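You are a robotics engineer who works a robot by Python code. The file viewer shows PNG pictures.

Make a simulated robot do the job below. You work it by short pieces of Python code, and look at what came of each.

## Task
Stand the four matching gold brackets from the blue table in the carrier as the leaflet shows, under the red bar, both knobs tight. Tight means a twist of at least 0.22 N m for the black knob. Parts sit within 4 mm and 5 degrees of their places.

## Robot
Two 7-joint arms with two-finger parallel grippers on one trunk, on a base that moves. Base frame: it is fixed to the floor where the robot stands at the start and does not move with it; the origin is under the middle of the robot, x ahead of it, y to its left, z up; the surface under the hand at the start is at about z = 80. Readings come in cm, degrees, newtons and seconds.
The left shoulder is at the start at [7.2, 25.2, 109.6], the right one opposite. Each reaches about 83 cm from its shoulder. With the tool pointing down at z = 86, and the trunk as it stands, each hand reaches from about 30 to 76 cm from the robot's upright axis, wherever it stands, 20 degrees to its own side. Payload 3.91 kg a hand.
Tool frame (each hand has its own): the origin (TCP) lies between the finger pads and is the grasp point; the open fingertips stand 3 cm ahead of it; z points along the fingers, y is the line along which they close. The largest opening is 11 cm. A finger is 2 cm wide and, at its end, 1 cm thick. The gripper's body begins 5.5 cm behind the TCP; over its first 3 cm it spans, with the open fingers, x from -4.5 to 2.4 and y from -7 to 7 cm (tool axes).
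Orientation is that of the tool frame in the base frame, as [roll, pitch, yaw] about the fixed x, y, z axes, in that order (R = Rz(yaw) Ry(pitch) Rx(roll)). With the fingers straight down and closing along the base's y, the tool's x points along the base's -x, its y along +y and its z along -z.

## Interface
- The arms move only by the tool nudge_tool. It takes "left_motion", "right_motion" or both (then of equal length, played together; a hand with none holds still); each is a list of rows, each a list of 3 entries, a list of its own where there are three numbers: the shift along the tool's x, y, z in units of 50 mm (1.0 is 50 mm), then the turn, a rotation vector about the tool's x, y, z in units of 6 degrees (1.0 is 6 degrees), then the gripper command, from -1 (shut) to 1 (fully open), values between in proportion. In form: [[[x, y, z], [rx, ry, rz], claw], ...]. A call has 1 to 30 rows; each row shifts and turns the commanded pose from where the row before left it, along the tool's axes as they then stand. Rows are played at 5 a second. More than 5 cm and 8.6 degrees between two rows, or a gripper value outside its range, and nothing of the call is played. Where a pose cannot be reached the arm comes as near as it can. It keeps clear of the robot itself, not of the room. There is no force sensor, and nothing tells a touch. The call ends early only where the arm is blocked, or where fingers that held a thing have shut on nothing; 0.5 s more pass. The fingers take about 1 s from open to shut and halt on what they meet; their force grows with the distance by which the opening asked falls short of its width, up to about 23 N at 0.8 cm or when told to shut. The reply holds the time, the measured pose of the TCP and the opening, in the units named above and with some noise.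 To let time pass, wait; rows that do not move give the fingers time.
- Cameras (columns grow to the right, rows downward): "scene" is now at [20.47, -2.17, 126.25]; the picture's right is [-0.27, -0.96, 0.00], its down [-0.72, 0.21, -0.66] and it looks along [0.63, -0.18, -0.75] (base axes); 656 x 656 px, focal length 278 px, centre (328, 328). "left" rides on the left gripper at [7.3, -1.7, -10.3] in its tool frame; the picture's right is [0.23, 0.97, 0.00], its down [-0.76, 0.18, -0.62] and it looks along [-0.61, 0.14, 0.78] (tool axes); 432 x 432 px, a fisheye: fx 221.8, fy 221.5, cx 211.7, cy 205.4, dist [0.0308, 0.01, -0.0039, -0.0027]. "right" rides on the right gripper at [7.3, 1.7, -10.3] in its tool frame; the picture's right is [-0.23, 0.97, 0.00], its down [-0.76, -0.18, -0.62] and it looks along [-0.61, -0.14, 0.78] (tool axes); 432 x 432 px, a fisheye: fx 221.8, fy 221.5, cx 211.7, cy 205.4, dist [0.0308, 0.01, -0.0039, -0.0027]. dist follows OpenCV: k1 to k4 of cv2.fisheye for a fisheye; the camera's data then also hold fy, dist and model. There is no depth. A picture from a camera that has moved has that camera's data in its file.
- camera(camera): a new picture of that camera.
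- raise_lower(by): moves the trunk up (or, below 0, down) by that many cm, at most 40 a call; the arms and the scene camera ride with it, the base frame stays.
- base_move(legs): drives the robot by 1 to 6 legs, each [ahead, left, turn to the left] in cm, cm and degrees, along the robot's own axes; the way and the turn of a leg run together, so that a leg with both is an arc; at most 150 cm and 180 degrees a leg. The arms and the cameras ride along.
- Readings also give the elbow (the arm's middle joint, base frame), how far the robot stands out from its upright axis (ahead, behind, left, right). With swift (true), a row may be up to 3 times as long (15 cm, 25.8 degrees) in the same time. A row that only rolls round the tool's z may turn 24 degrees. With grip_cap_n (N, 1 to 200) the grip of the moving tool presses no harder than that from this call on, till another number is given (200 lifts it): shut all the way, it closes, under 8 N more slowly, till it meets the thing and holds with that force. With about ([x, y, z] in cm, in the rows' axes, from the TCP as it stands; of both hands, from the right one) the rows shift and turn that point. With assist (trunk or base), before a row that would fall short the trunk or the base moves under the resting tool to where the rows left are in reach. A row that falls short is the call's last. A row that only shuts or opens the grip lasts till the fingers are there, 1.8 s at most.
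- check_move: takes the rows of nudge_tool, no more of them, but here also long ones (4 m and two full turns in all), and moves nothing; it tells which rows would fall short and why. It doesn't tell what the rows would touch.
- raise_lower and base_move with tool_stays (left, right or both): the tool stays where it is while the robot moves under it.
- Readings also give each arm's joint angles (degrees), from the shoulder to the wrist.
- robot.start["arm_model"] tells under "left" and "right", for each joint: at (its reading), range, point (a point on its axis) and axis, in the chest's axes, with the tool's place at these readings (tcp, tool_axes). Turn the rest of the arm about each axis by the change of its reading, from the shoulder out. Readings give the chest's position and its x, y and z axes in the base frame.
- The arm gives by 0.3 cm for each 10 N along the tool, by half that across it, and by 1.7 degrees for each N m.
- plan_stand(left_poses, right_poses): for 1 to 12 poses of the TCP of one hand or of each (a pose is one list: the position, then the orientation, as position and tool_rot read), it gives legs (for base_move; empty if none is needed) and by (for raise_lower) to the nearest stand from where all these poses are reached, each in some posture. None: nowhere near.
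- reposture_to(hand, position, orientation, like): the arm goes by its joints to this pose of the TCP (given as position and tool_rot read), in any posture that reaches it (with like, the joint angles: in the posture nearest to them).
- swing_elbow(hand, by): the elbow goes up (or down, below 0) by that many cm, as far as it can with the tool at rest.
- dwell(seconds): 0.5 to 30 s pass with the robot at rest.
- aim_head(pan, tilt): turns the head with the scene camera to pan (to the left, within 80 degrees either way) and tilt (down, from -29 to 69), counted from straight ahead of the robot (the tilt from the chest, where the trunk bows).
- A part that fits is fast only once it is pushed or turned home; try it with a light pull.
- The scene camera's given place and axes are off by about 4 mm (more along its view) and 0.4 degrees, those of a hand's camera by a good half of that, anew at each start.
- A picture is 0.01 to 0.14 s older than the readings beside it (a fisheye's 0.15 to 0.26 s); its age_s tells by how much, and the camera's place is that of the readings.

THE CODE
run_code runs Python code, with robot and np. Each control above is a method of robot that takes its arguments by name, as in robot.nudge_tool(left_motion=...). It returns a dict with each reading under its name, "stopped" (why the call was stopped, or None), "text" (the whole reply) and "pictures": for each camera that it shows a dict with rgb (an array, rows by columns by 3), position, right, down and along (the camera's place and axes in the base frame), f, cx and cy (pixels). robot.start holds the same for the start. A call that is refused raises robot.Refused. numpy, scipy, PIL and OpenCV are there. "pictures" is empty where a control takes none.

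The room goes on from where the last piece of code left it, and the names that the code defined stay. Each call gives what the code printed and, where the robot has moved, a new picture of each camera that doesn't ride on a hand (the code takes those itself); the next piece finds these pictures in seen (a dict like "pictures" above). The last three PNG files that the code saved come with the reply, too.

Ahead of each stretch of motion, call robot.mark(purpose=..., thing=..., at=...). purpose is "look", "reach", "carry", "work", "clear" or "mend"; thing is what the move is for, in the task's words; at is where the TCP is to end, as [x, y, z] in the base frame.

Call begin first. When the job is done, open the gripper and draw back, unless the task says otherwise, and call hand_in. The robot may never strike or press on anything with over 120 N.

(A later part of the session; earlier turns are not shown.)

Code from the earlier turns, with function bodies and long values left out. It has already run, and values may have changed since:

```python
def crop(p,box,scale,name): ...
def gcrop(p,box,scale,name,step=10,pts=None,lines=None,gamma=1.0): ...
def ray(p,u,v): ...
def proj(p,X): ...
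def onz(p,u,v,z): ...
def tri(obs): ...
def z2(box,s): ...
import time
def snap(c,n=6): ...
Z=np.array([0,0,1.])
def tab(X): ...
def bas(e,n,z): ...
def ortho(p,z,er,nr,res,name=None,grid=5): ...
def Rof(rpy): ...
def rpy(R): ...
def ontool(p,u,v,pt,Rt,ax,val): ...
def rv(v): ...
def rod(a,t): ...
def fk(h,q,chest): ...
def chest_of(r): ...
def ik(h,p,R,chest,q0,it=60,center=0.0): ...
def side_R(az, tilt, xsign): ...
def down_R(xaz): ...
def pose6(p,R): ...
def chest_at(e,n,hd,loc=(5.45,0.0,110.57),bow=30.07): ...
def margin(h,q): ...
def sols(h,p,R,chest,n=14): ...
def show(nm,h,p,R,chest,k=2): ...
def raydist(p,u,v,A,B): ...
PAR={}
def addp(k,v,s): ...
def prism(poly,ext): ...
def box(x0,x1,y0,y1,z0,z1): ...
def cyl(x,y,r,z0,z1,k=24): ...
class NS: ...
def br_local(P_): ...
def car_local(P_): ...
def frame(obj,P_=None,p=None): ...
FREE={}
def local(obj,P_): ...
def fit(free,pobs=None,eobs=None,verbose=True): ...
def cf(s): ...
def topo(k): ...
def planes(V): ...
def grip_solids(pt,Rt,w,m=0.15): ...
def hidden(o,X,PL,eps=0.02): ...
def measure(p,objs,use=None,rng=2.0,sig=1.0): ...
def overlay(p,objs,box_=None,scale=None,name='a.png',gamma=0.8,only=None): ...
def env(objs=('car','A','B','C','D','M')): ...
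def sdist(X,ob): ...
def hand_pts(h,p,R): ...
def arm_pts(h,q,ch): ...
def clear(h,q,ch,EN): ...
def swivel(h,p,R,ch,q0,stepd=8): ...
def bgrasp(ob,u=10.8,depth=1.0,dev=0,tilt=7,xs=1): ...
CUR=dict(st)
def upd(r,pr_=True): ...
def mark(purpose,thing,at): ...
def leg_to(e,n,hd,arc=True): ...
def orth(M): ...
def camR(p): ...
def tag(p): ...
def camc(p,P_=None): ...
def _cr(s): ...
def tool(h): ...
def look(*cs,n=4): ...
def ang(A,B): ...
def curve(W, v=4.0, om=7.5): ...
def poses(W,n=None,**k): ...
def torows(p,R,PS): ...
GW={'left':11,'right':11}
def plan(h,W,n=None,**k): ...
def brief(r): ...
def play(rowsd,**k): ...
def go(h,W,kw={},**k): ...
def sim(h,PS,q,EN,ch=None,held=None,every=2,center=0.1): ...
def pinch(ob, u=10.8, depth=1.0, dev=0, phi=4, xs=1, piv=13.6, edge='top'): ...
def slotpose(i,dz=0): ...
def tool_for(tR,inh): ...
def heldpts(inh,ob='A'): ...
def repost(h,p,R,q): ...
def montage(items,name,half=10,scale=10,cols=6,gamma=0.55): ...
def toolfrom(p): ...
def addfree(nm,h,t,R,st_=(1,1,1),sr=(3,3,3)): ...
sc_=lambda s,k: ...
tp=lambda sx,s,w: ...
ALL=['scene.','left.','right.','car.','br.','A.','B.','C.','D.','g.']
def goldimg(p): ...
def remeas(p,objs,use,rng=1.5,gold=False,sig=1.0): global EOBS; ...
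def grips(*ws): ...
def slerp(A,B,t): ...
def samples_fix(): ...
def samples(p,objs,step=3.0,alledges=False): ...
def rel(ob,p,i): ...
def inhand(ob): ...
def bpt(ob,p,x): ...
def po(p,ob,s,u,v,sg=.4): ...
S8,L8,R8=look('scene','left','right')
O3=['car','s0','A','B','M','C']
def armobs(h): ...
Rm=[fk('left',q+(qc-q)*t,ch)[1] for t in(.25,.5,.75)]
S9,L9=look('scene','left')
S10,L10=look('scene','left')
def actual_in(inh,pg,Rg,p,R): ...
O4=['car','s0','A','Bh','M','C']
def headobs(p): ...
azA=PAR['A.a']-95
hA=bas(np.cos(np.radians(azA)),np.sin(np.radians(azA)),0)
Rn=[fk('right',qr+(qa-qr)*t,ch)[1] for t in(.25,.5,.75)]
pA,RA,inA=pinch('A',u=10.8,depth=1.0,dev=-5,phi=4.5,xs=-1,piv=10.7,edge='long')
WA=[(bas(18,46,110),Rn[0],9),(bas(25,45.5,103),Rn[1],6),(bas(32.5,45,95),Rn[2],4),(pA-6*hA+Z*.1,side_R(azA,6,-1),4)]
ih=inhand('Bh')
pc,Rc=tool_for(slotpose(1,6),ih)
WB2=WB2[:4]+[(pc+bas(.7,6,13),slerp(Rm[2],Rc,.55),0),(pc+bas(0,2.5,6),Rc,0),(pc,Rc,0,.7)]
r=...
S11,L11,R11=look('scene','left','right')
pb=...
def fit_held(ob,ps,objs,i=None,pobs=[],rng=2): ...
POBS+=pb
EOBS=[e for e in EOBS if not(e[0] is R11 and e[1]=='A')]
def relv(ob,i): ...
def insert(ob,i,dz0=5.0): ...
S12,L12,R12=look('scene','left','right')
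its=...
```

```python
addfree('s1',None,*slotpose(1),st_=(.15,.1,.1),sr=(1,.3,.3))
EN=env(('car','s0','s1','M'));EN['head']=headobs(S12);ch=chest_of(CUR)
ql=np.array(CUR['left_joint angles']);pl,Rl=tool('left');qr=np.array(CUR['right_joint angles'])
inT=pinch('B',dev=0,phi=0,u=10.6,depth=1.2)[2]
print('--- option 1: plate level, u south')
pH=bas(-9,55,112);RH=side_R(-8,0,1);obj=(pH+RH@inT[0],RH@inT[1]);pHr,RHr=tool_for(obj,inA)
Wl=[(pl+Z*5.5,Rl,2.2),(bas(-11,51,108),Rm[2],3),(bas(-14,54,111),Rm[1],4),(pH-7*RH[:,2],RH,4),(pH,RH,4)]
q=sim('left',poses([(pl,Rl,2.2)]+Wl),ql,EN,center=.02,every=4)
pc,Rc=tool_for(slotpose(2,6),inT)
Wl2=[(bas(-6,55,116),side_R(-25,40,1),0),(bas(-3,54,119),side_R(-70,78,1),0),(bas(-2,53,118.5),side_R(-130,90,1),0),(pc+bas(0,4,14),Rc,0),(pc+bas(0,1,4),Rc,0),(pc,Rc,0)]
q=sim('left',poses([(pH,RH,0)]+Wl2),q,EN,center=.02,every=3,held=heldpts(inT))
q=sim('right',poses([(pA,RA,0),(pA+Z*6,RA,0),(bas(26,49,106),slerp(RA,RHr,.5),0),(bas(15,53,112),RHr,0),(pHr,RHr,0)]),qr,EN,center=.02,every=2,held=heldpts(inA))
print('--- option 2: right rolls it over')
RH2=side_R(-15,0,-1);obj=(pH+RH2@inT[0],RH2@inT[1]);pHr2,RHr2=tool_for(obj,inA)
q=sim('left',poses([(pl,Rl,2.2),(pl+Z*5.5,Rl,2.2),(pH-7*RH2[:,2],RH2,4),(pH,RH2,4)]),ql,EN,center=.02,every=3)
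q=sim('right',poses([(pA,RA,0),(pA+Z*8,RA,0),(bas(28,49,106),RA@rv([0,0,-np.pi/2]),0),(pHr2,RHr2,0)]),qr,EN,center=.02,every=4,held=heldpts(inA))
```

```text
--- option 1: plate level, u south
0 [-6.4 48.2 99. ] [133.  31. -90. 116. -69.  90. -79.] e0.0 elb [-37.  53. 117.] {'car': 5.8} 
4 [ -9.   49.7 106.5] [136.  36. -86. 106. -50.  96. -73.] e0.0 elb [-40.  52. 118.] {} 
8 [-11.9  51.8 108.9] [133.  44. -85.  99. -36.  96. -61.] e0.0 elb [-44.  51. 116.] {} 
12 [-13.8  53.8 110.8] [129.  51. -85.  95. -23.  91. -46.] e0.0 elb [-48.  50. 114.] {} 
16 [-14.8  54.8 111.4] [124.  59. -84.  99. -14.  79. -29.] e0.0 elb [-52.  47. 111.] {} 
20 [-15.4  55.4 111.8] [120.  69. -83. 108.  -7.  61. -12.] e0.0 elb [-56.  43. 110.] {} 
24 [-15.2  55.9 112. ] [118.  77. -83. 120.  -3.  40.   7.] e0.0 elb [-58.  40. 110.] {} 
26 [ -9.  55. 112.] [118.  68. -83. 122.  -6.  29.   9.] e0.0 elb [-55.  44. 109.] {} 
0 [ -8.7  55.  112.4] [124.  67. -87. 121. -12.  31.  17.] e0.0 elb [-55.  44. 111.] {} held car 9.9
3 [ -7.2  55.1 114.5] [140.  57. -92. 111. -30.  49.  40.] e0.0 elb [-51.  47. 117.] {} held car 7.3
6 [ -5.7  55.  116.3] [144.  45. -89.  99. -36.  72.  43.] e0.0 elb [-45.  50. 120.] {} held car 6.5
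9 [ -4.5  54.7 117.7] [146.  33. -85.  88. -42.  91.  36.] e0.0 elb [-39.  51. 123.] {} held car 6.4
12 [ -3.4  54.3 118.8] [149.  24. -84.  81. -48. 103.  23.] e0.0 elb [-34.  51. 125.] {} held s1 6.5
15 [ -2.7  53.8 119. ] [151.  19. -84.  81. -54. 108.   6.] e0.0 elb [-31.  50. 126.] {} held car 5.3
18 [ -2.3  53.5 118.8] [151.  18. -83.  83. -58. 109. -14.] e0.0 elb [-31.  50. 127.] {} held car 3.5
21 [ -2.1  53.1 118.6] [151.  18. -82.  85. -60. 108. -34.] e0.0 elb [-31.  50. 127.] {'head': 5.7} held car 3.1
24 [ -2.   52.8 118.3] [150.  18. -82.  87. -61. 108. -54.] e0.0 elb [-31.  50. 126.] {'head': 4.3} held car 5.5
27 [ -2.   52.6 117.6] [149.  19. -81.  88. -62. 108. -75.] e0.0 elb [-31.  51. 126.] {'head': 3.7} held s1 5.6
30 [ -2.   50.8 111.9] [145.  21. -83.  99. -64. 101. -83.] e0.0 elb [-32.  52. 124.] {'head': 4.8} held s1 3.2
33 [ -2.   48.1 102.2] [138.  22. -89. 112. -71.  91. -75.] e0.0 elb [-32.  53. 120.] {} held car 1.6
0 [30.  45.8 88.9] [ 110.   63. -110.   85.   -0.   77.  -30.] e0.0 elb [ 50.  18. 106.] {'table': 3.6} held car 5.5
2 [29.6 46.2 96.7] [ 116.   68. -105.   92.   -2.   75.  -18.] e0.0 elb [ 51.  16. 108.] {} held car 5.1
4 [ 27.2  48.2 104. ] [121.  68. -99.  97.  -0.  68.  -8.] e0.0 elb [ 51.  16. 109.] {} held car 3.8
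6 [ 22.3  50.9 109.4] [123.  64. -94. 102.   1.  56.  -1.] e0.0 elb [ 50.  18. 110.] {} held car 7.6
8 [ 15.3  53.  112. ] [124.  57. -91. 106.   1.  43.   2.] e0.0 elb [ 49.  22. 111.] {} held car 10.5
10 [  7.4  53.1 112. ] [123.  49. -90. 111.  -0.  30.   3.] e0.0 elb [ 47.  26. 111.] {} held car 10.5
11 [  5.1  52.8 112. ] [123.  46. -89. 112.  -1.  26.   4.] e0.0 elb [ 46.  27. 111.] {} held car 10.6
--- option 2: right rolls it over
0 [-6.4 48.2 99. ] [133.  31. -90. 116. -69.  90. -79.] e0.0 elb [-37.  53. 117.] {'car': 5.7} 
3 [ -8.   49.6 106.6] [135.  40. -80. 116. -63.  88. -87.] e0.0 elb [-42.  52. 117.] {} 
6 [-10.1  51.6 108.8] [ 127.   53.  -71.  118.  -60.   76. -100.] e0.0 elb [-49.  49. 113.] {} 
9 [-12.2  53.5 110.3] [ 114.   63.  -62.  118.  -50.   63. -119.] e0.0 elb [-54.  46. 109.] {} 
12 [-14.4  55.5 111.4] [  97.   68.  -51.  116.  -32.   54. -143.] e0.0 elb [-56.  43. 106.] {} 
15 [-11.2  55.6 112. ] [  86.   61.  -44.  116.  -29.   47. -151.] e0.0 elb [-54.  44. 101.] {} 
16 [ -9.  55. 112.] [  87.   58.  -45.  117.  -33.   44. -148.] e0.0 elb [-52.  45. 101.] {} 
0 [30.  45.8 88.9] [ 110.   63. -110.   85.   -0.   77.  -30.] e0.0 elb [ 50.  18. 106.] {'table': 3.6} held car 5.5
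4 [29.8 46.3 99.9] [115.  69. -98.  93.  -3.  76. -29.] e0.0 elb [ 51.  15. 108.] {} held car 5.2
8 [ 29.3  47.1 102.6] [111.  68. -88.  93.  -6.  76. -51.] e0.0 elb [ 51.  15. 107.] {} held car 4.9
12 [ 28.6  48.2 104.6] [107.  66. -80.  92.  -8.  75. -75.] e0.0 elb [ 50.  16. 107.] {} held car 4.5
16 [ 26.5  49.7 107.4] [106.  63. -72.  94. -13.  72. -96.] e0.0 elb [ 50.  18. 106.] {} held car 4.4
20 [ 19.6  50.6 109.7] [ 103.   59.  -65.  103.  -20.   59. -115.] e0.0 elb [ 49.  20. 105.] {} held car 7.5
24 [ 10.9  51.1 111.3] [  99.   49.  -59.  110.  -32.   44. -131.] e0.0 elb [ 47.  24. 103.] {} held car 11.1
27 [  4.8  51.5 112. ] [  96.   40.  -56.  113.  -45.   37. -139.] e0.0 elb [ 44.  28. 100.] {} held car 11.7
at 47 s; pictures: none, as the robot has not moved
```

```python
mark('clear','gold bracket',pl+Z*6)
GW['left']=2.2
PS,rows=plan('left',[(pl+Z*6,Rl,2.2,.8)])
r=play({'left':grips(2.2)+rows})
mark('reach','gold bracket',pA)
pA,RA,inA=pinch('A',u=10.8,depth=1.2,dev=-5,phi=4.5,xs=-1,piv=10.7,edge='long')
PS,rows=plan('right',[(pA,RA,4,.6)])
r=play({'right':rows+grips(1.8,0)})
time.sleep(.4)
S13,L13,R13=look('scene','left','right');p,R=S13['tool']['right'];print(tab(p-pA),ang(R,RA))
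addfree('Ar','right',*actual_in(inA,pA,RA,p,R),st_=(.3,.05,.3),sr=(.7,1,.7))
O5=['car','s0','s1','Ar','M','C']
overlay(R13,O5,(100,0,340,260),4,'a.png');overlay(L13,O5,(70,0,340,230),4,'b.png')
```

```text
t 48.6 stopped: None
  left [ -6.54  47.93 102.46] w 2.19 q [137.0, 30.3, -87.9, 114.6, -64.8, 93.0, -79.1] elb [-37.  53. 119.]
  right [36.06 45.33 86.66] w 4.2 q [109.3, 61.1, -113.2, 71.6, -0.2, 87.8, -32.4] elb [ 50.  18. 105.]
  chest [ -6.69  13.13 110.57] ["left joints allow a turn about the tool's z of: [100.0, -270.0]"]
t 51.3 stopped: None
  left [ -6.53  47.92 102.31] w 2.19 q [137.0, 30.3, -88.0, 114.6, -64.8, 93.0, -79.1] elb [-37.  53. 119.]
  right [29.58 45.98 86.4 ] w 0.39 q [107.6, 60.9, -110.8, 82.9, 0.3, 76.6, -32.4] elb [ 49.  18. 104.]
  chest [ -6.67  13.16 110.57] ["right joints allow a turn about the tool's z of: [220.0, -150.0]"]
[-0.07 -0.03 -0.07] 0.12163220877863733
at 51 s; pictures: scene, a.png, b.png
```

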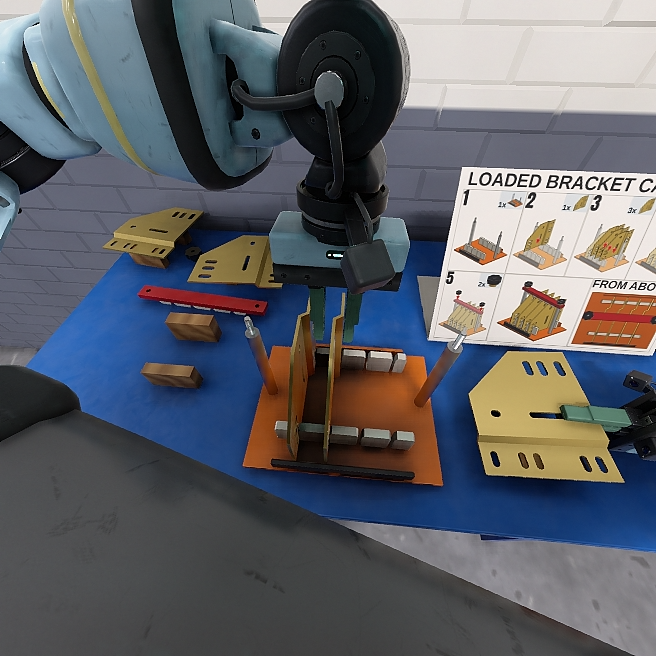

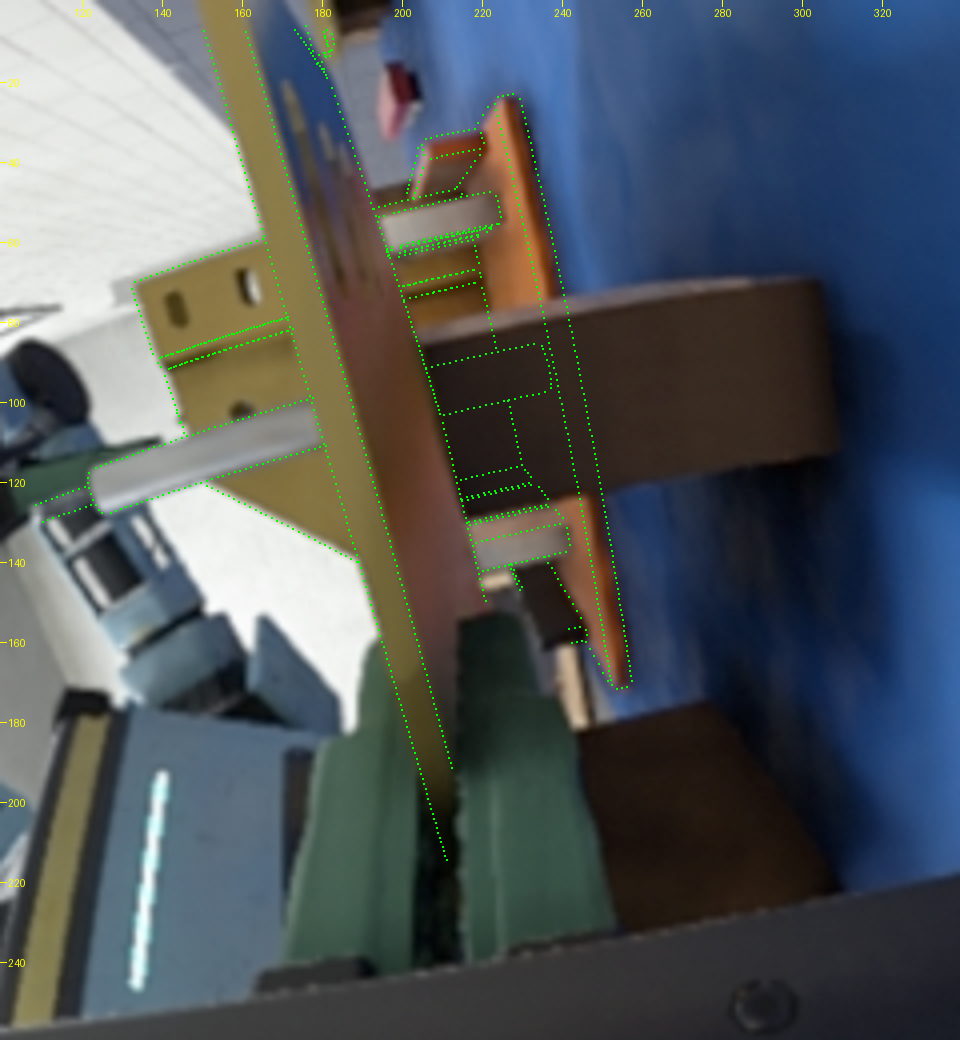

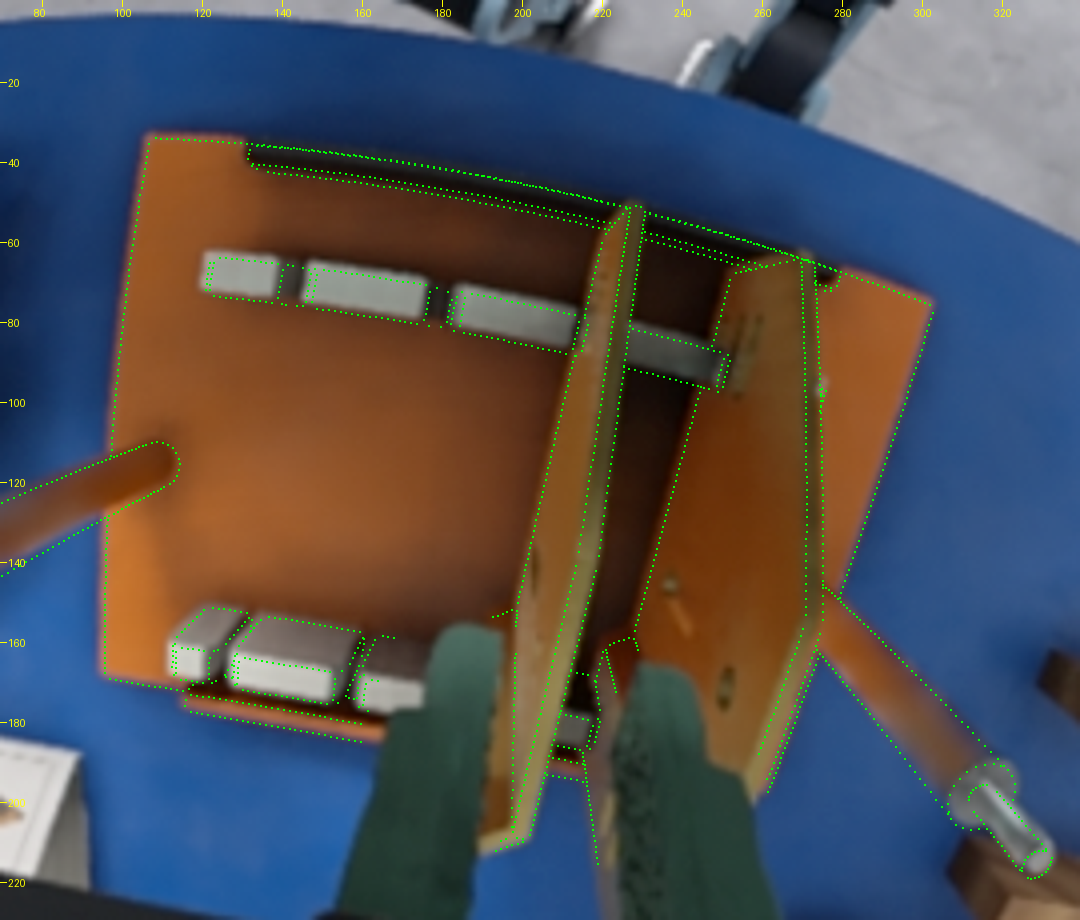

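```python
from scipy.spatial.distance import cdist
inAr=inhand('Ar')
inT=pinch('B',dev=3,phi=0,u=10.6,depth=1.3)[2]
pH=bas(-8,54,111);RH=side_R(-8,0,1);obj=(pH+RH@inT[0],RH@inT[1]);pHr,RHr=tool_for(obj,inAr)
Wl=[(bas(-7,48.3,105),Rl,2.2),(bas(-11,51,108),Rm[2],3),(bas(-13.5,53,110),Rm[1],3.6),(pH-6.5*RH[:,2],RH,3.6)]
PSl,rl=plan('left',Wl)
PSr,rr=plan('right',[(pA+Z*7,RA,0,.8),(bas(26.5,48.5,106),slerp(RA,RHr,.5),0),(bas(15,52,111),RHr,0),(pHr,RHr,0,.8)],n=len(rl))
hp=heldpts(inAr);ds=[]
for (p,R,w),(q_,Q,_) in zip(PSl,PSr):
    X=hp@Q.T+q_;Y=np.vstack(grip_solids(p,R,w)+[hand_pts('left',p,R)[0]]);ds.append((cdist(X,Y).min().round(1),min(sdist(X,o).min() for o in EN.values()).round(1)))
print(len(rl),np.array(ds).T)
c=robot.check_move(left_motion=rl,right_motion=rr)['text'];print(c)
if c.startswith('every') and np.min(ds)>2:
    mark('carry','gold bracket',pHr)
    r=play({'left':rl,'right':rr});time.sleep(.4)
    S14,L14,R14=look('scene','left','right')
    fit_held('Ar',[S14,L14,R14],O5,rng=3)
    overlay(S14,O5,name='a.png',only=['Ar']);overlay(L14,O5,(120,0,320,260),4,'b.png')
```

```text
25 [[24.  25.2 25.1 24.8 24.4 23.8 23.2 22.7 22.1 21.6 21.  20.2 19.  17.6 16.1 14.6 13.1 11.4  9.8  8.4  7.1  5.7  4.4  3.2  2.5]
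 [ 4.9  5.6  5.6  5.6  5.6  5.5  5.2  4.8  4.4  4.1  4.7  5.   5.7  6.7  7.6  8.4  9.   9.4  9.5  9.5  9.5  9.5  9.5  9.5  9.6]]
every row is in reach
t 57.1 stopped: None
  left [-14.83  55.17 110.82] w 3.56 q [126.1, 76.7, -94.5, 121.4, 1.4, 38.5, 0.7] elb [-58.  40. 110.]
  right [  5.61  51.27 111.38] w 0.39 q [128.0, 49.3, -96.4, 118.2, 11.9, 20.4, -8.2] elb [ 47.  25. 113.]
  chest [ -6.68  13.18 110.59] ["left joints allow a turn about the tool's z of: [230.0, -190.0]", "right joints allow a turn about the tool's z of: [230.0, -230.0]"]
Ar.t0=-0.07(0.03) Ar.r0=0.09(0.11) Ar.t1=-0.01(0.01) Ar.r1=-0.28(0.17) Ar.t2=-0.18(0.02) Ar.r2=0.28(0.10)
edge mad [('s', 'Ar', 302, 0.17), ('l', 'Ar', 94, 1.02), ('r', 'Ar', 104, 0.25)]
at 57 s; pictures: scene, a.png, b.png
```

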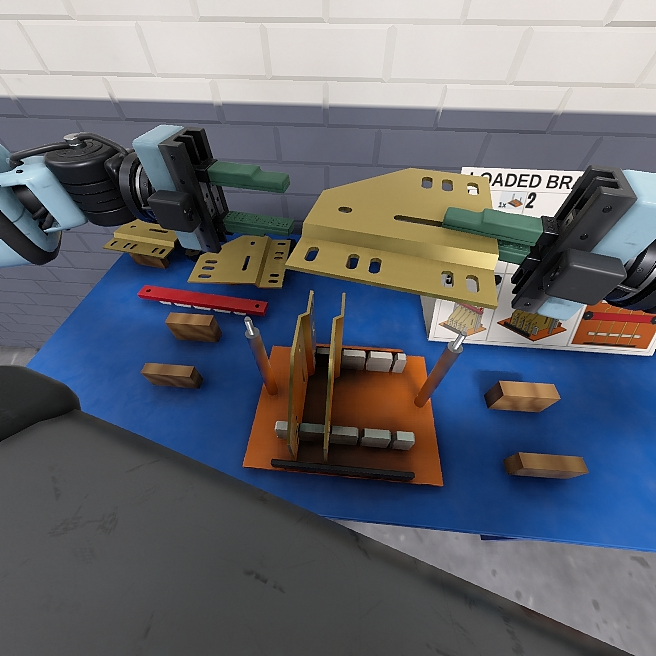

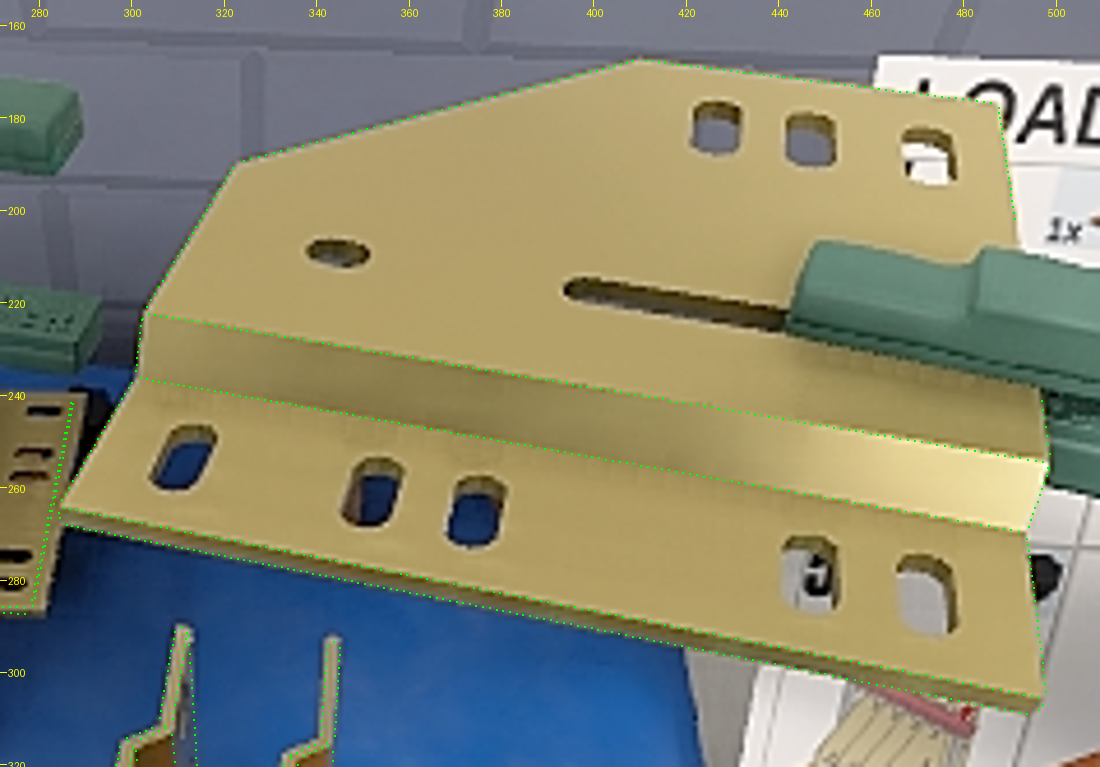

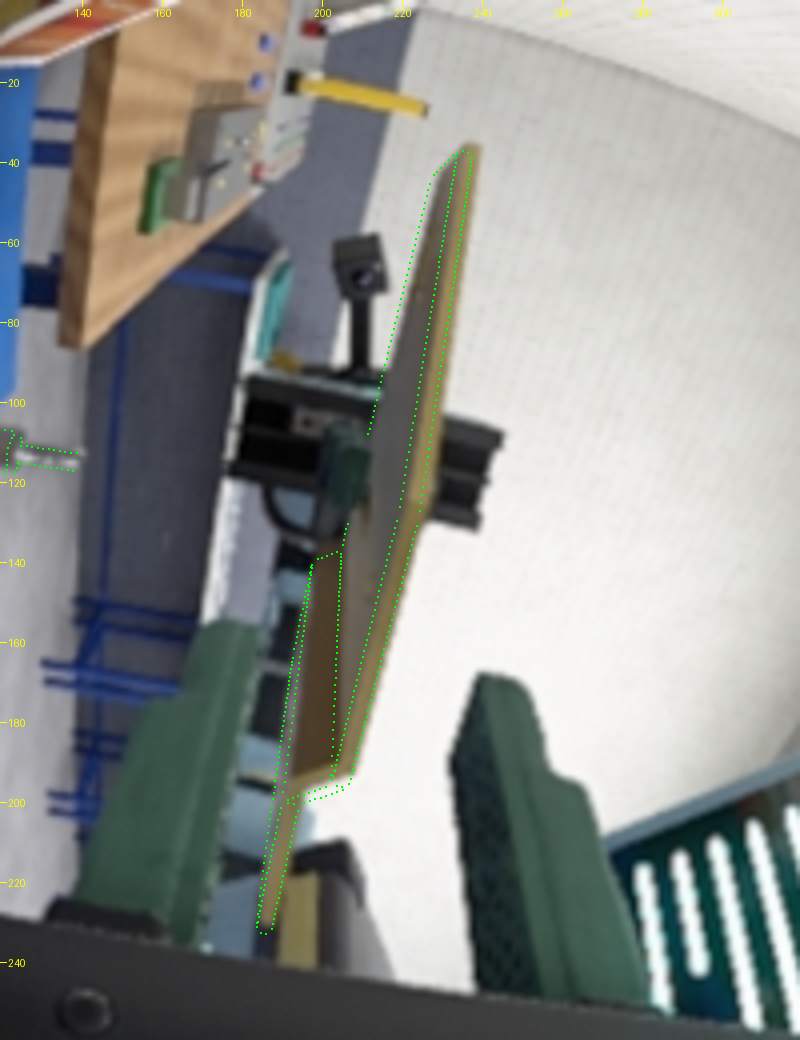

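```python
addfree('tmp',None,*frame('Ar',PAR,S14),st_=(.2,.2,.2),sr=(.3,.3,.3))
fit_held('tmp',[L14],['tmp'],pobs=[po(L14,'tmp','(0,b.H-b.cw,0)',237.3,35.3),po(L14,'tmp','(b.Lm,b.H,-.2)',207.5,193.5),po(L14,'tmp','(b.Lt,b.H,b.j)',186.3,231.3)])
pH2,RH2=tool_for(frame('tmp'),inT);print(tab(pH2),ang(RH2,RH))
mark('reach','gold bracket',pH2)
PS,rows=plan('left',[(pH2,RH2,3.6,.6)])
r=play({'left':rows+grips(1.6,0)});time.sleep(.3)
S15,L15=look('scene','left');p,R=S15['tool']['left']
addfree('Ah','left',*actual_in(inT,pH2,RH2,p,R),st_=(.3,.05,.3),sr=(.5,1,.5))
O6=['car','s0','s1','Ah','M','C']
overlay(L15,O6,(120,0,320,260),4,'b.png')
```

```text
tmp.t0=0.20(0.06) tmp.r0=-0.18(0.13) tmp.t1=-0.14(0.04) tmp.r1=-0.12(0.16) tmp.t2=0.14(0.04) tmp.r2=-0.26(0.26)
pt rms 0.96
edge mad [('l', 'tmp', 131, 0.36)]
[ -7.66  54.27 111.45] 0.2307638689579004
t 59.8 stopped: None
  left [ -7.8   54.31 111.39] w 0.4 q [128.2, 66.5, -95.8, 123.2, 4.1, 26.5, -0.7] elb [-55.  44. 112.]
  right [  5.64  51.28 111.41] w 0.39 q [128.0, 49.4, -96.2, 118.1, 12.0, 20.5, -8.1] elb [ 47.  25. 113.]
  chest [ -6.65  13.15 110.46] ["left joints allow a turn about the tool's z of: [230.0, -210.0]"]
at 60 s; pictures: scene, b.png
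```

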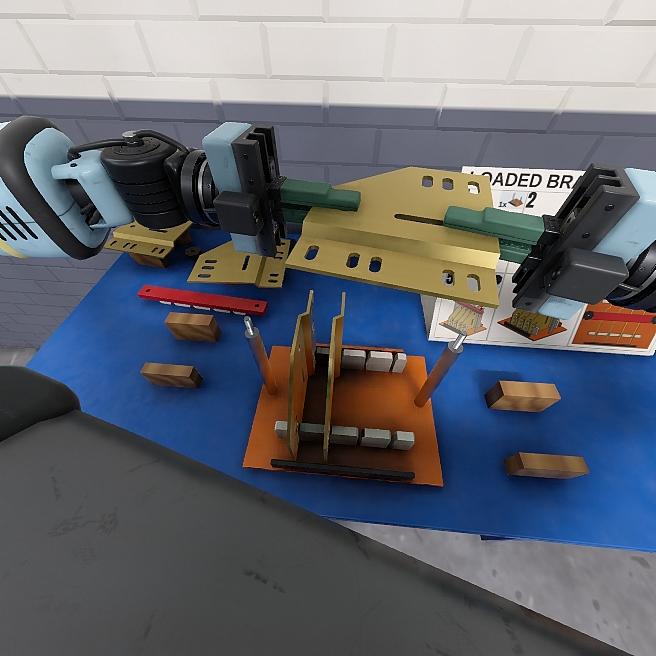

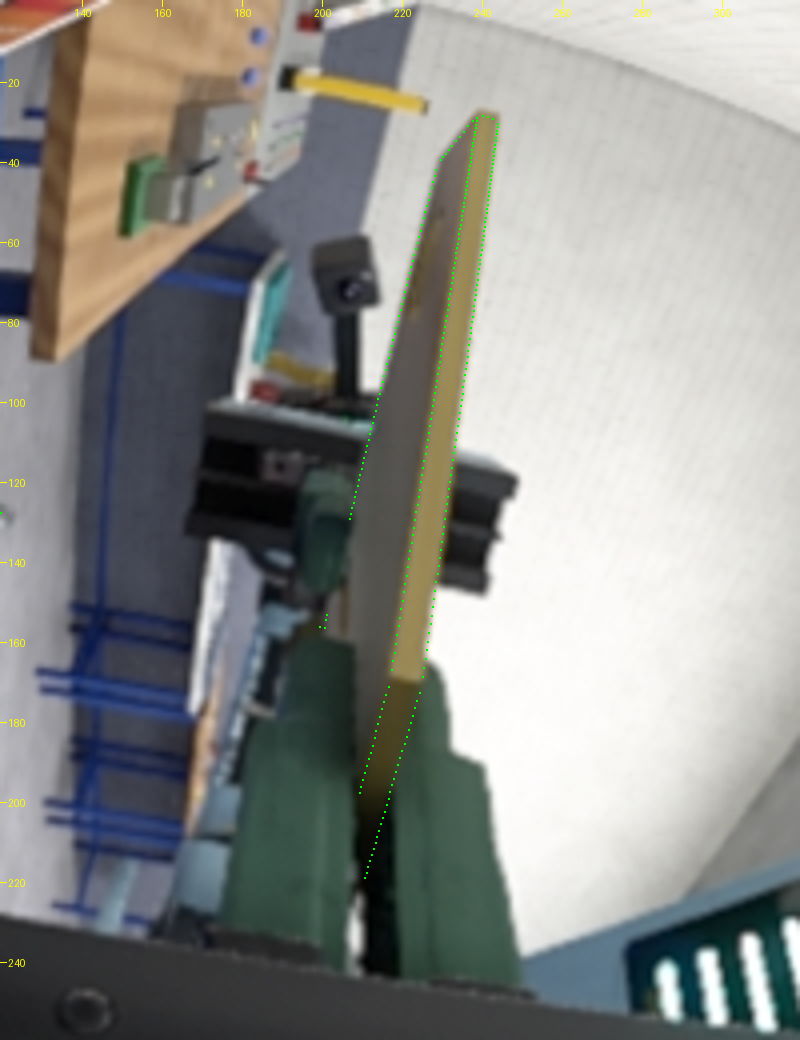

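```python
p,R=tool('right');pk=bas(20,46,113);Rk=side_R(172,28,-1)
mark('clear','gold bracket',pk)
GW['right']=3.6
PS,rows=plan('right',[(p-7*R[:,2],R,3.6,.8),(pk,Rk,3.6)])
r=play({'right':grips(3.6)+rows});time.sleep(.4)
S16,L16,R16=look('scene','left','right')
fit_held('Ah',[S16,L16,R16],O6,pobs=[po(L16,'Ah','(b.cu,b.H,0)',220.7,169.3),po(L16,'Ah','(0,b.H-b.cw,0)',241.6,27.3)])
ih=inhand('Ah');pc,Rc=tool_for(slotpose(2,6.5),ih)
EN['other']=armobs('right')
Wl2=[(bas(-6,55,115.5),side_R(-25,40,1),0),(bas(-3.5,55,119),side_R(-70,78,1),0),(bas(-2.3,54,119),side_R(-130,90,1),0),(pc+bas(0,5,13.5),Rc,0),(pc+bas(0,1.5,4),Rc,0),(pc,Rc,0,.7)]
PS,rows=plan('left',Wl2,om=8.3);print(len(rows),robot.check_move(left_motion=rows[:30])['text'])
q=sim('left',PS,CUR['left_joint angles'],EN,center=.02,every=2,held=heldpts(ih))
overlay(R16,O6,(0,0,432,300),3,'b.png')
```

```text
t 62.5 stopped: None
  left [ -7.88  54.14 111.15] w 0.4 q [129.3, 66.5, -96.9, 123.3, 2.9, 26.6, 0.5] elb [-55.  44. 112.]
  right [ 20.03  46.08 112.87] w 3.62 q [154.2, 62.7, -110.9, 109.9, -18.6, 59.4, 24.1] elb [ 49.  16. 119.]
  chest [ -6.67  13.07 110.62] ["right joints allow a turn about the tool's z of: [160.0, -220.0]"]
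Ah.t0=0.10(0.02) Ah.r0=0.06(0.08) Ah.t1=-0.05(0.01) Ah.r1=-0.05(0.13) Ah.t2=-0.12(0.02) Ah.r2=0.18(0.09)
pt rms 0.26
edge mad [('s', 'Ah', 178, 0.32), ('l', 'Ah', 93, 0.14), ('r', 'Ah', 107, 0.36)]
31 every row is in reach
0 [ -7.5  54.3 111.8] [ 136.   65. -101.  121.   -4.   29.   10.] e0.0 elb [-54.  45. 114.] {} held car 8.9
2 [ -6.9  54.7 113.5] [ 149.   58. -106.  114.  -19.   41.   30.] e0.0 elb [-52.  46. 119.] {} held car 7.2
4 [ -6.2  54.9 115. ] [ 152.   50. -102.  105.  -27.   58.   38.] e0.0 elb [-48.  47. 122.] {} held car 6.4
6 [ -5.5  55.1 116.4] [151.  41. -97.  94. -32.  76.  36.] e0.0 elb [-43.  49. 123.] {} held car 6.3
8 [ -4.8  55.1 117.6] [151.  32. -93.  86. -38.  90.  31.] e0.0 elb [-39.  50. 125.] {} held car 6.7
10 [ -4.1  55.1 118.6] [152.  25. -90.  81. -44. 100.  22.] e0.0 elb [-35.  50. 126.] {} held s1 6.8
12 [ -3.5  55.  119. ] [153.  21. -89.  79. -50. 106.  10.] e0.0 elb [-32.  50. 127.] {} held car 6.4
14 [ -3.   54.8 119. ] [152.  19. -87.  79. -54. 108.  -4.] e0.0 elb [-31.  50. 127.] {} held car 5.3
16 [ -2.7  54.5 119. ] [152.  18. -86.  81. -58. 108. -18.] e0.0 elb [-31.  50. 127.] {} held car 3.9
18 [ -2.4  54.2 119. ] [152.  18. -84.  83. -60. 108. -33.] e0.0 elb [-31.  50. 127.] {} held car 3.3
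20 [ -2.3  53.9 119. ] [151.  18. -83.  84. -61. 108. -48.] e0.0 elb [-31.  50. 127.] {'head': 5.6} held car 4.1
22 [ -2.2  53.8 118.6] [150.  18. -82.  84. -61. 109. -64.] e0.0 elb [-31.  50. 126.] {'head': 4.8} held car 6.3
24 [ -2.2  53.6 117.8] [149.  18. -82.  85. -61. 109. -80.] e0.0 elb [-31.  51. 126.] {'head': 4.6} held s1 6.0
26 [ -2.   52.5 114. ] [146.  20. -83.  91. -61. 105. -88.] e0.0 elb [-31.  51. 124.] {} held s1 3.6
28 [ -2.   49.8 106.6] [141.  22. -86. 104. -65.  96. -81.] e0.0 elb [-33.  53. 121.] {} held s1 3.2
30 [ -2.   48.2 102.5] [138.  23. -89. 110. -69.  91. -77.] e0.0 elb [-33.  53. 119.] {} held car 2.1
at 63 s; pictures: scene, b.png
```

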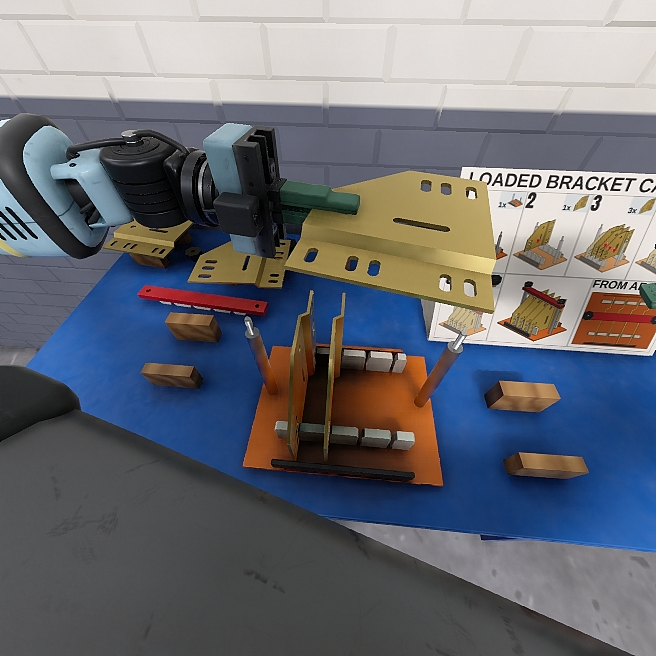

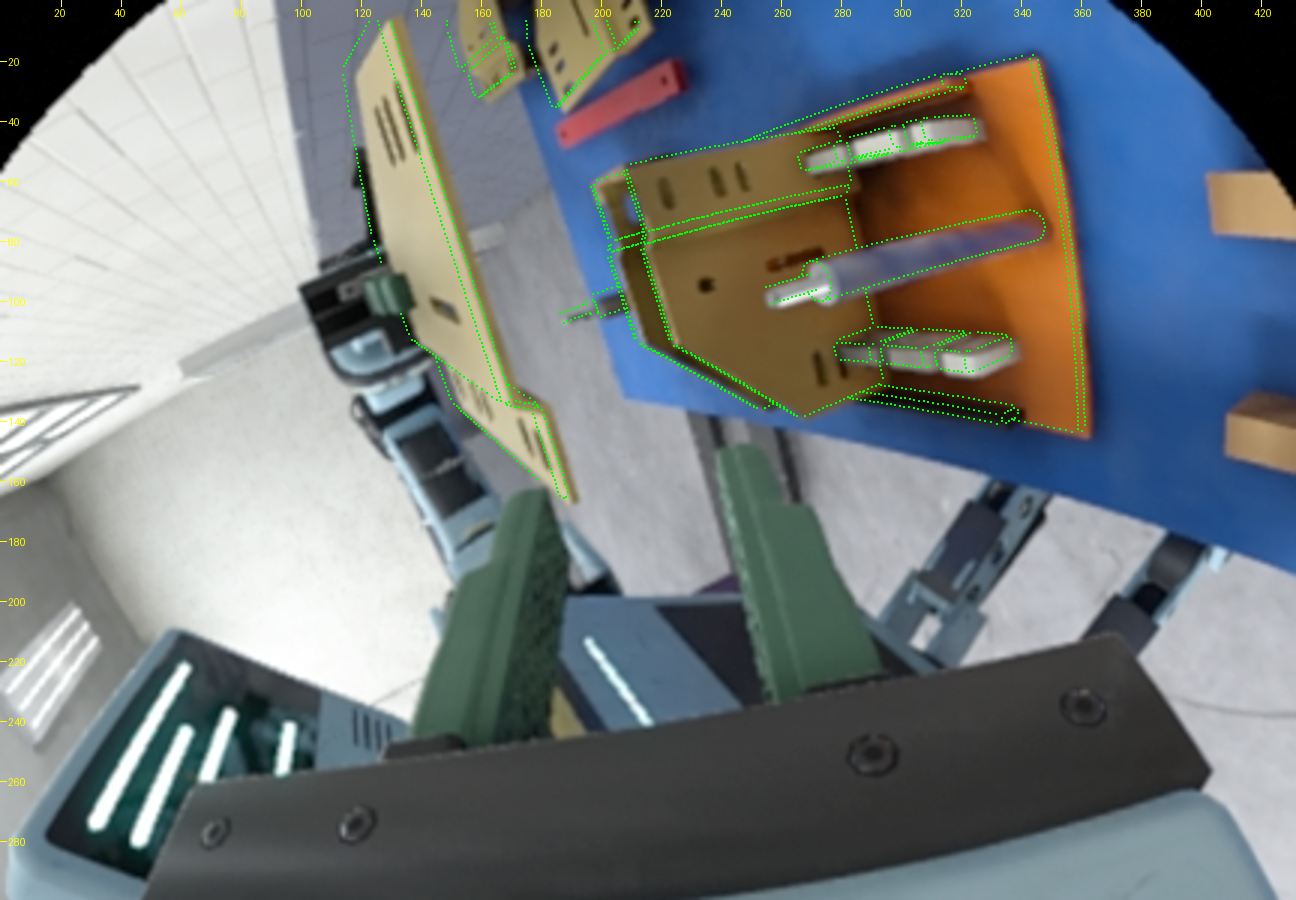

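```python
def rowmax(rows): return max(np.linalg.norm(r[0])*5 for r in rows),max(np.linalg.norm(r[1])*6 for r in rows)
Wl2[-1]=(pc+Z*.5,Rc,0,.9)
PS,rows=plan('left',Wl2,om=8.4,v=4.5,n=30);print(rowmax(rows))
mark('carry','gold bracket',pc-6.5*Z)
r=play({'left':rows});time.sleep(.8)
S17,L17,R17=look('scene','left','right');rel('Ah',S17,2)
overlay(L17,O6,(90,0,370,250),4,'a.png');overlay(R17,O6,(130,0,380,180),5,'b.png')
its=[(p_,*bpt('Ah',p_,x)) for p_,x in [(L17,'(b.cu,b.H,0)'),(L17,'(0,b.H-b.cw,0)'),(S17,'(0,0,0)'),(S17,'(0,b.H-b.cw,0)')]]
montage(its,'c.png',half=10,scale=14,cols=4,gamma=.8);print([np.round(i[1:],1) for i in its])
```

```text
(np.float64(4.409603764322628), np.float64(8.229078118615163))
t 69.0 stopped: None
  left [ -1.87  48.14 102.92] w 0.4 q [139.1, 23.2, -89.2, 109.8, -67.4, 90.0, -77.2] elb [-33.  53. 120.]
  right [ 20.    46.1  112.89] w 3.62 q [154.3, 62.7, -110.9, 109.8, -18.5, 59.5, 24.0] elb [ 49.  16. 119.]
  chest [ -6.67  13.08 110.61] ["left joints allow a turn about the tool's z of: [100.0, -260.0]"]
   near bottom [ 0.5  -0.09  7.17]
   far bottom [ 0.36 -0.09  7.03]
   top [0.07 0.03 7.08]
[array([220.8, 169.5]), array([241.7,  27.4]), array([365.8, 456.1]), array([373. , 434.7])]
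at 69 s; pictures: scene, a.png, b.png, c.png
```

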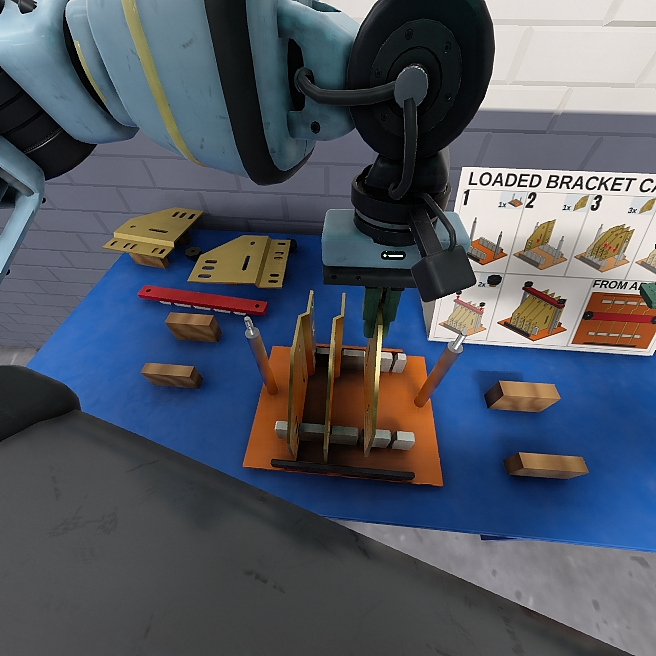

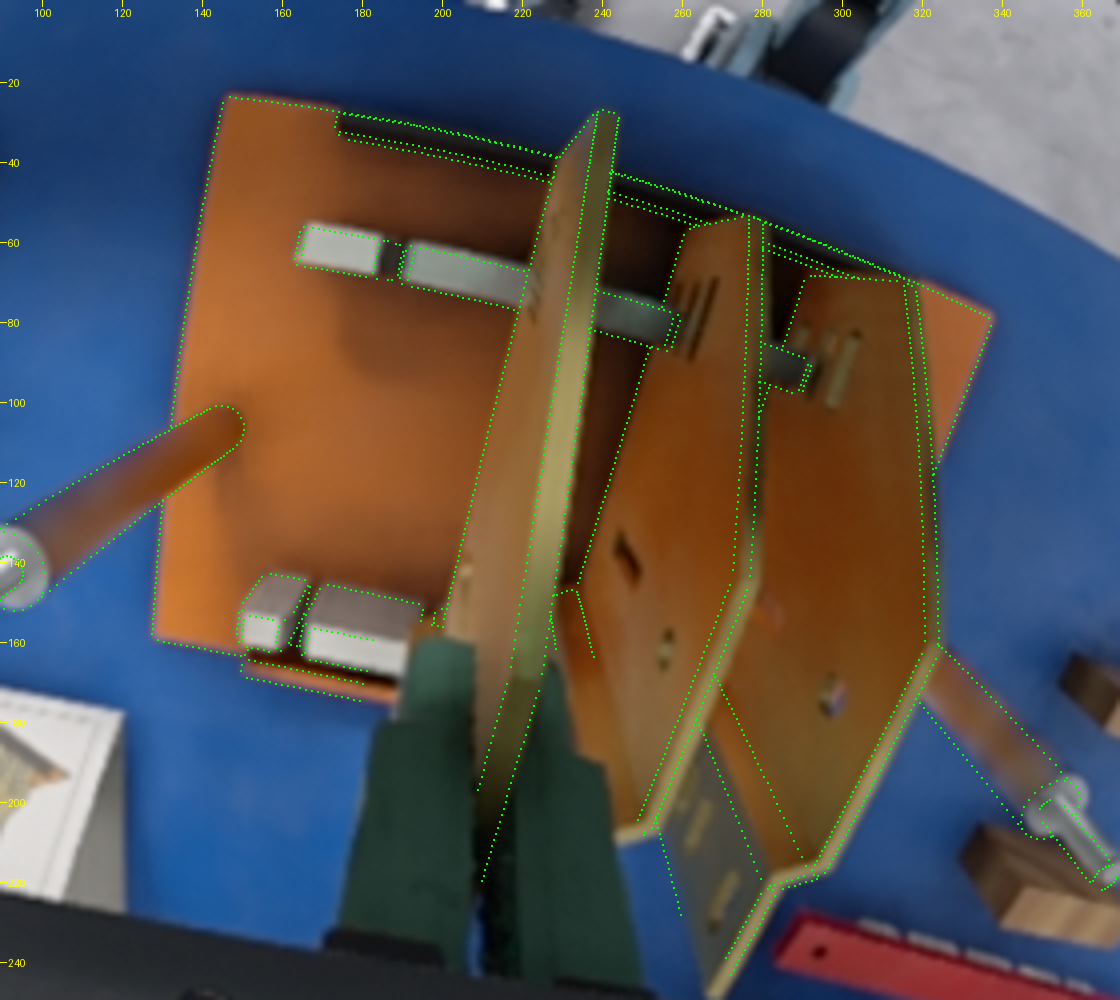

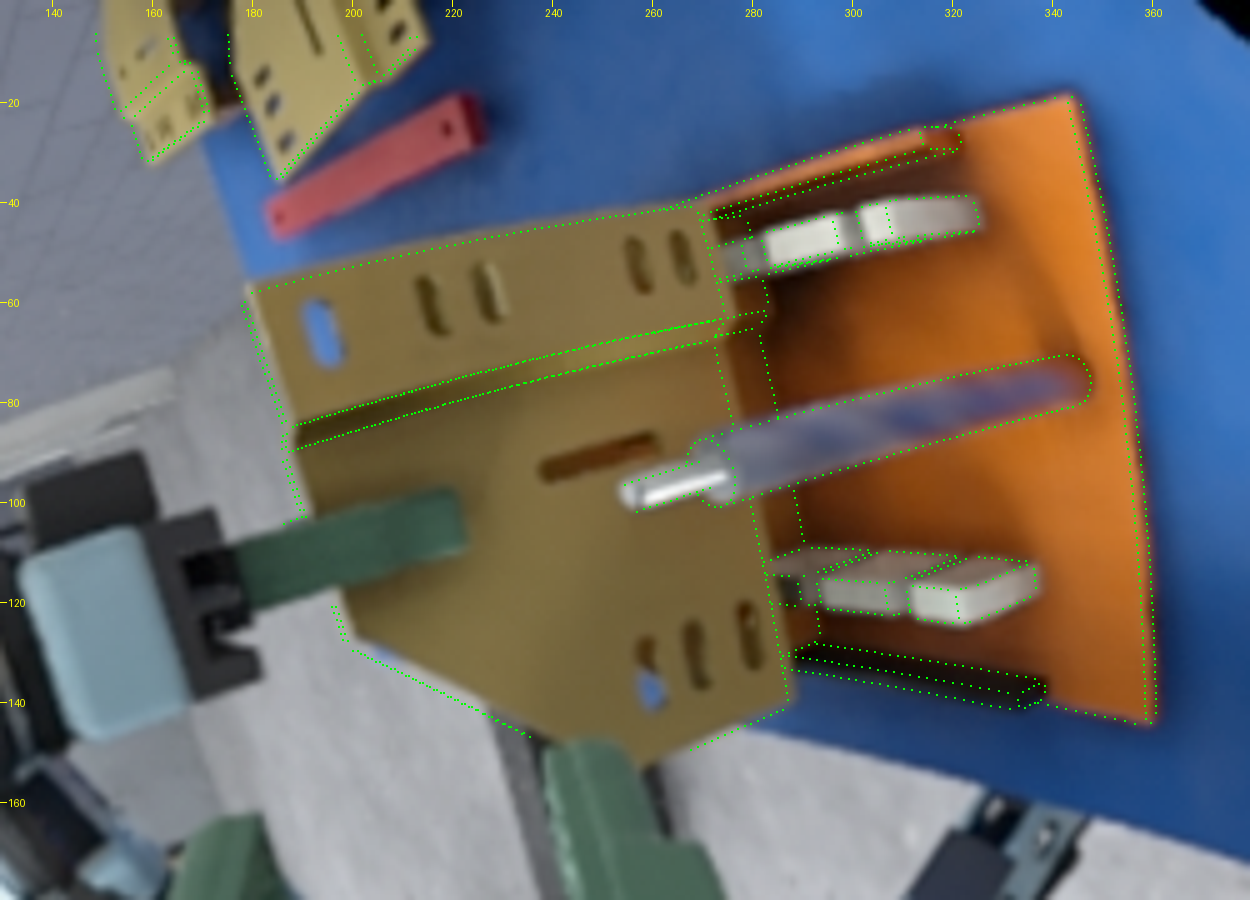

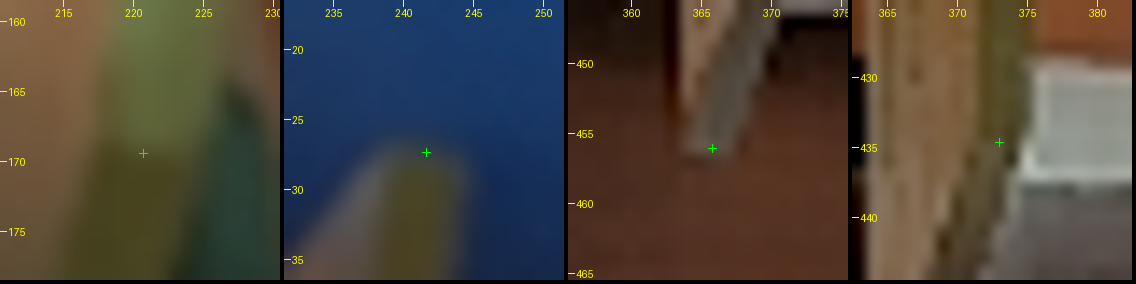

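```python
addfree('Ah','left',*inhand('Ah'),st_=(.2,.05,.2),sr=(.5,.5,.5))
fit_held('Ah',[S17,L17,R17],O6,2,pobs=[po(L17,'Ah','(b.cu,b.H,0)',221.5,169.3),po(L17,'Ah','(0,b.H-b.cw,0)',241.9,27.3),po(S17,'Ah','(0,0,0)',365.5,456.6)])
print(insert('Ah',2,5.2))
S18,L18,R18=look('scene','left','right')
its=[(p_,*bpt('Ah',p_,x)) for p_,x in [(L18,'(b.cu,b.H,0)'),(L18,'(0,b.H-b.cw,0)'),(S18,'(0,0,0)'),(R18,'(b.Lt,b.H,b.j)')]]
montage(its,'c.png',half=10,scale=14,cols=4,gamma=.8);overlay(R18,O6,(150,0,380,170),5,'b.png')
```

```text
Ah.t0=-0.01(0.03) Ah.r0=0.03(0.10) Ah.t1=0.03(0.02) Ah.r1=0.18(0.17) Ah.t2=0.06(0.06) Ah.r2=-0.03(0.14)
pt rms 0.28
edge mad [('s', 'Ah', 93, 0.39), ('l', 'Ah', 93, 0.16), ('r', 'Ah', 112, 0.27)]
   near bottom [ 0.49 -0.13  7.15]
   far bottom [ 0.34 -0.14  6.94]
   top [0.04 0.04 7.02]
t 70.7 stopped: None
  left [-2.14 48.26 98.95] w 0.4 q [135.5, 23.0, -92.1, 112.0, -72.3, 87.8, -76.6] elb [-33.  53. 118.]
  right [ 19.99  46.11 112.88] w 3.62 q [154.2, 62.7, -110.9, 109.8, -18.5, 59.5, 24.0] elb [ 49.  16. 119.]
  chest [ -6.69  13.08 110.61] ["left joints allow a turn about the tool's z of: [100.0, -270.0]"]
  rows 6 err [0.   0.05 0.05] [-0.07 -0.08 -0.27]
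[[-0.03  0.03  2.87]
 [ 0.06  0.03  2.84]
 [ 0.    0.05  2.85]]
t 72.1 stopped: None
  left [-1.96 48.13 96.29] w 0.4 q [133.6, 22.9, -94.5, 113.1, -75.4, 85.3, -75.7] elb [-32.  54. 117.]
  right [ 19.94  46.   112.92] w 3.62 q [154.2, 62.7, -110.9, 109.9, -18.5, 59.5, 24.0] elb [ 49.  16. 118.]
  chest [ -6.68  13.04 110.6 ] ["left joints allow a turn about the tool's z of: [100.0, -270.0]"]
  rows 4 err [0.1  0.05 0.33] [ 0.21  0.01 -0.13]
[[0.07 0.11 0.24]
 [0.11 0.11 0.31]
 [0.1  0.05 0.28]]
True
at 72 s; pictures: scene, c.png, b.png
```

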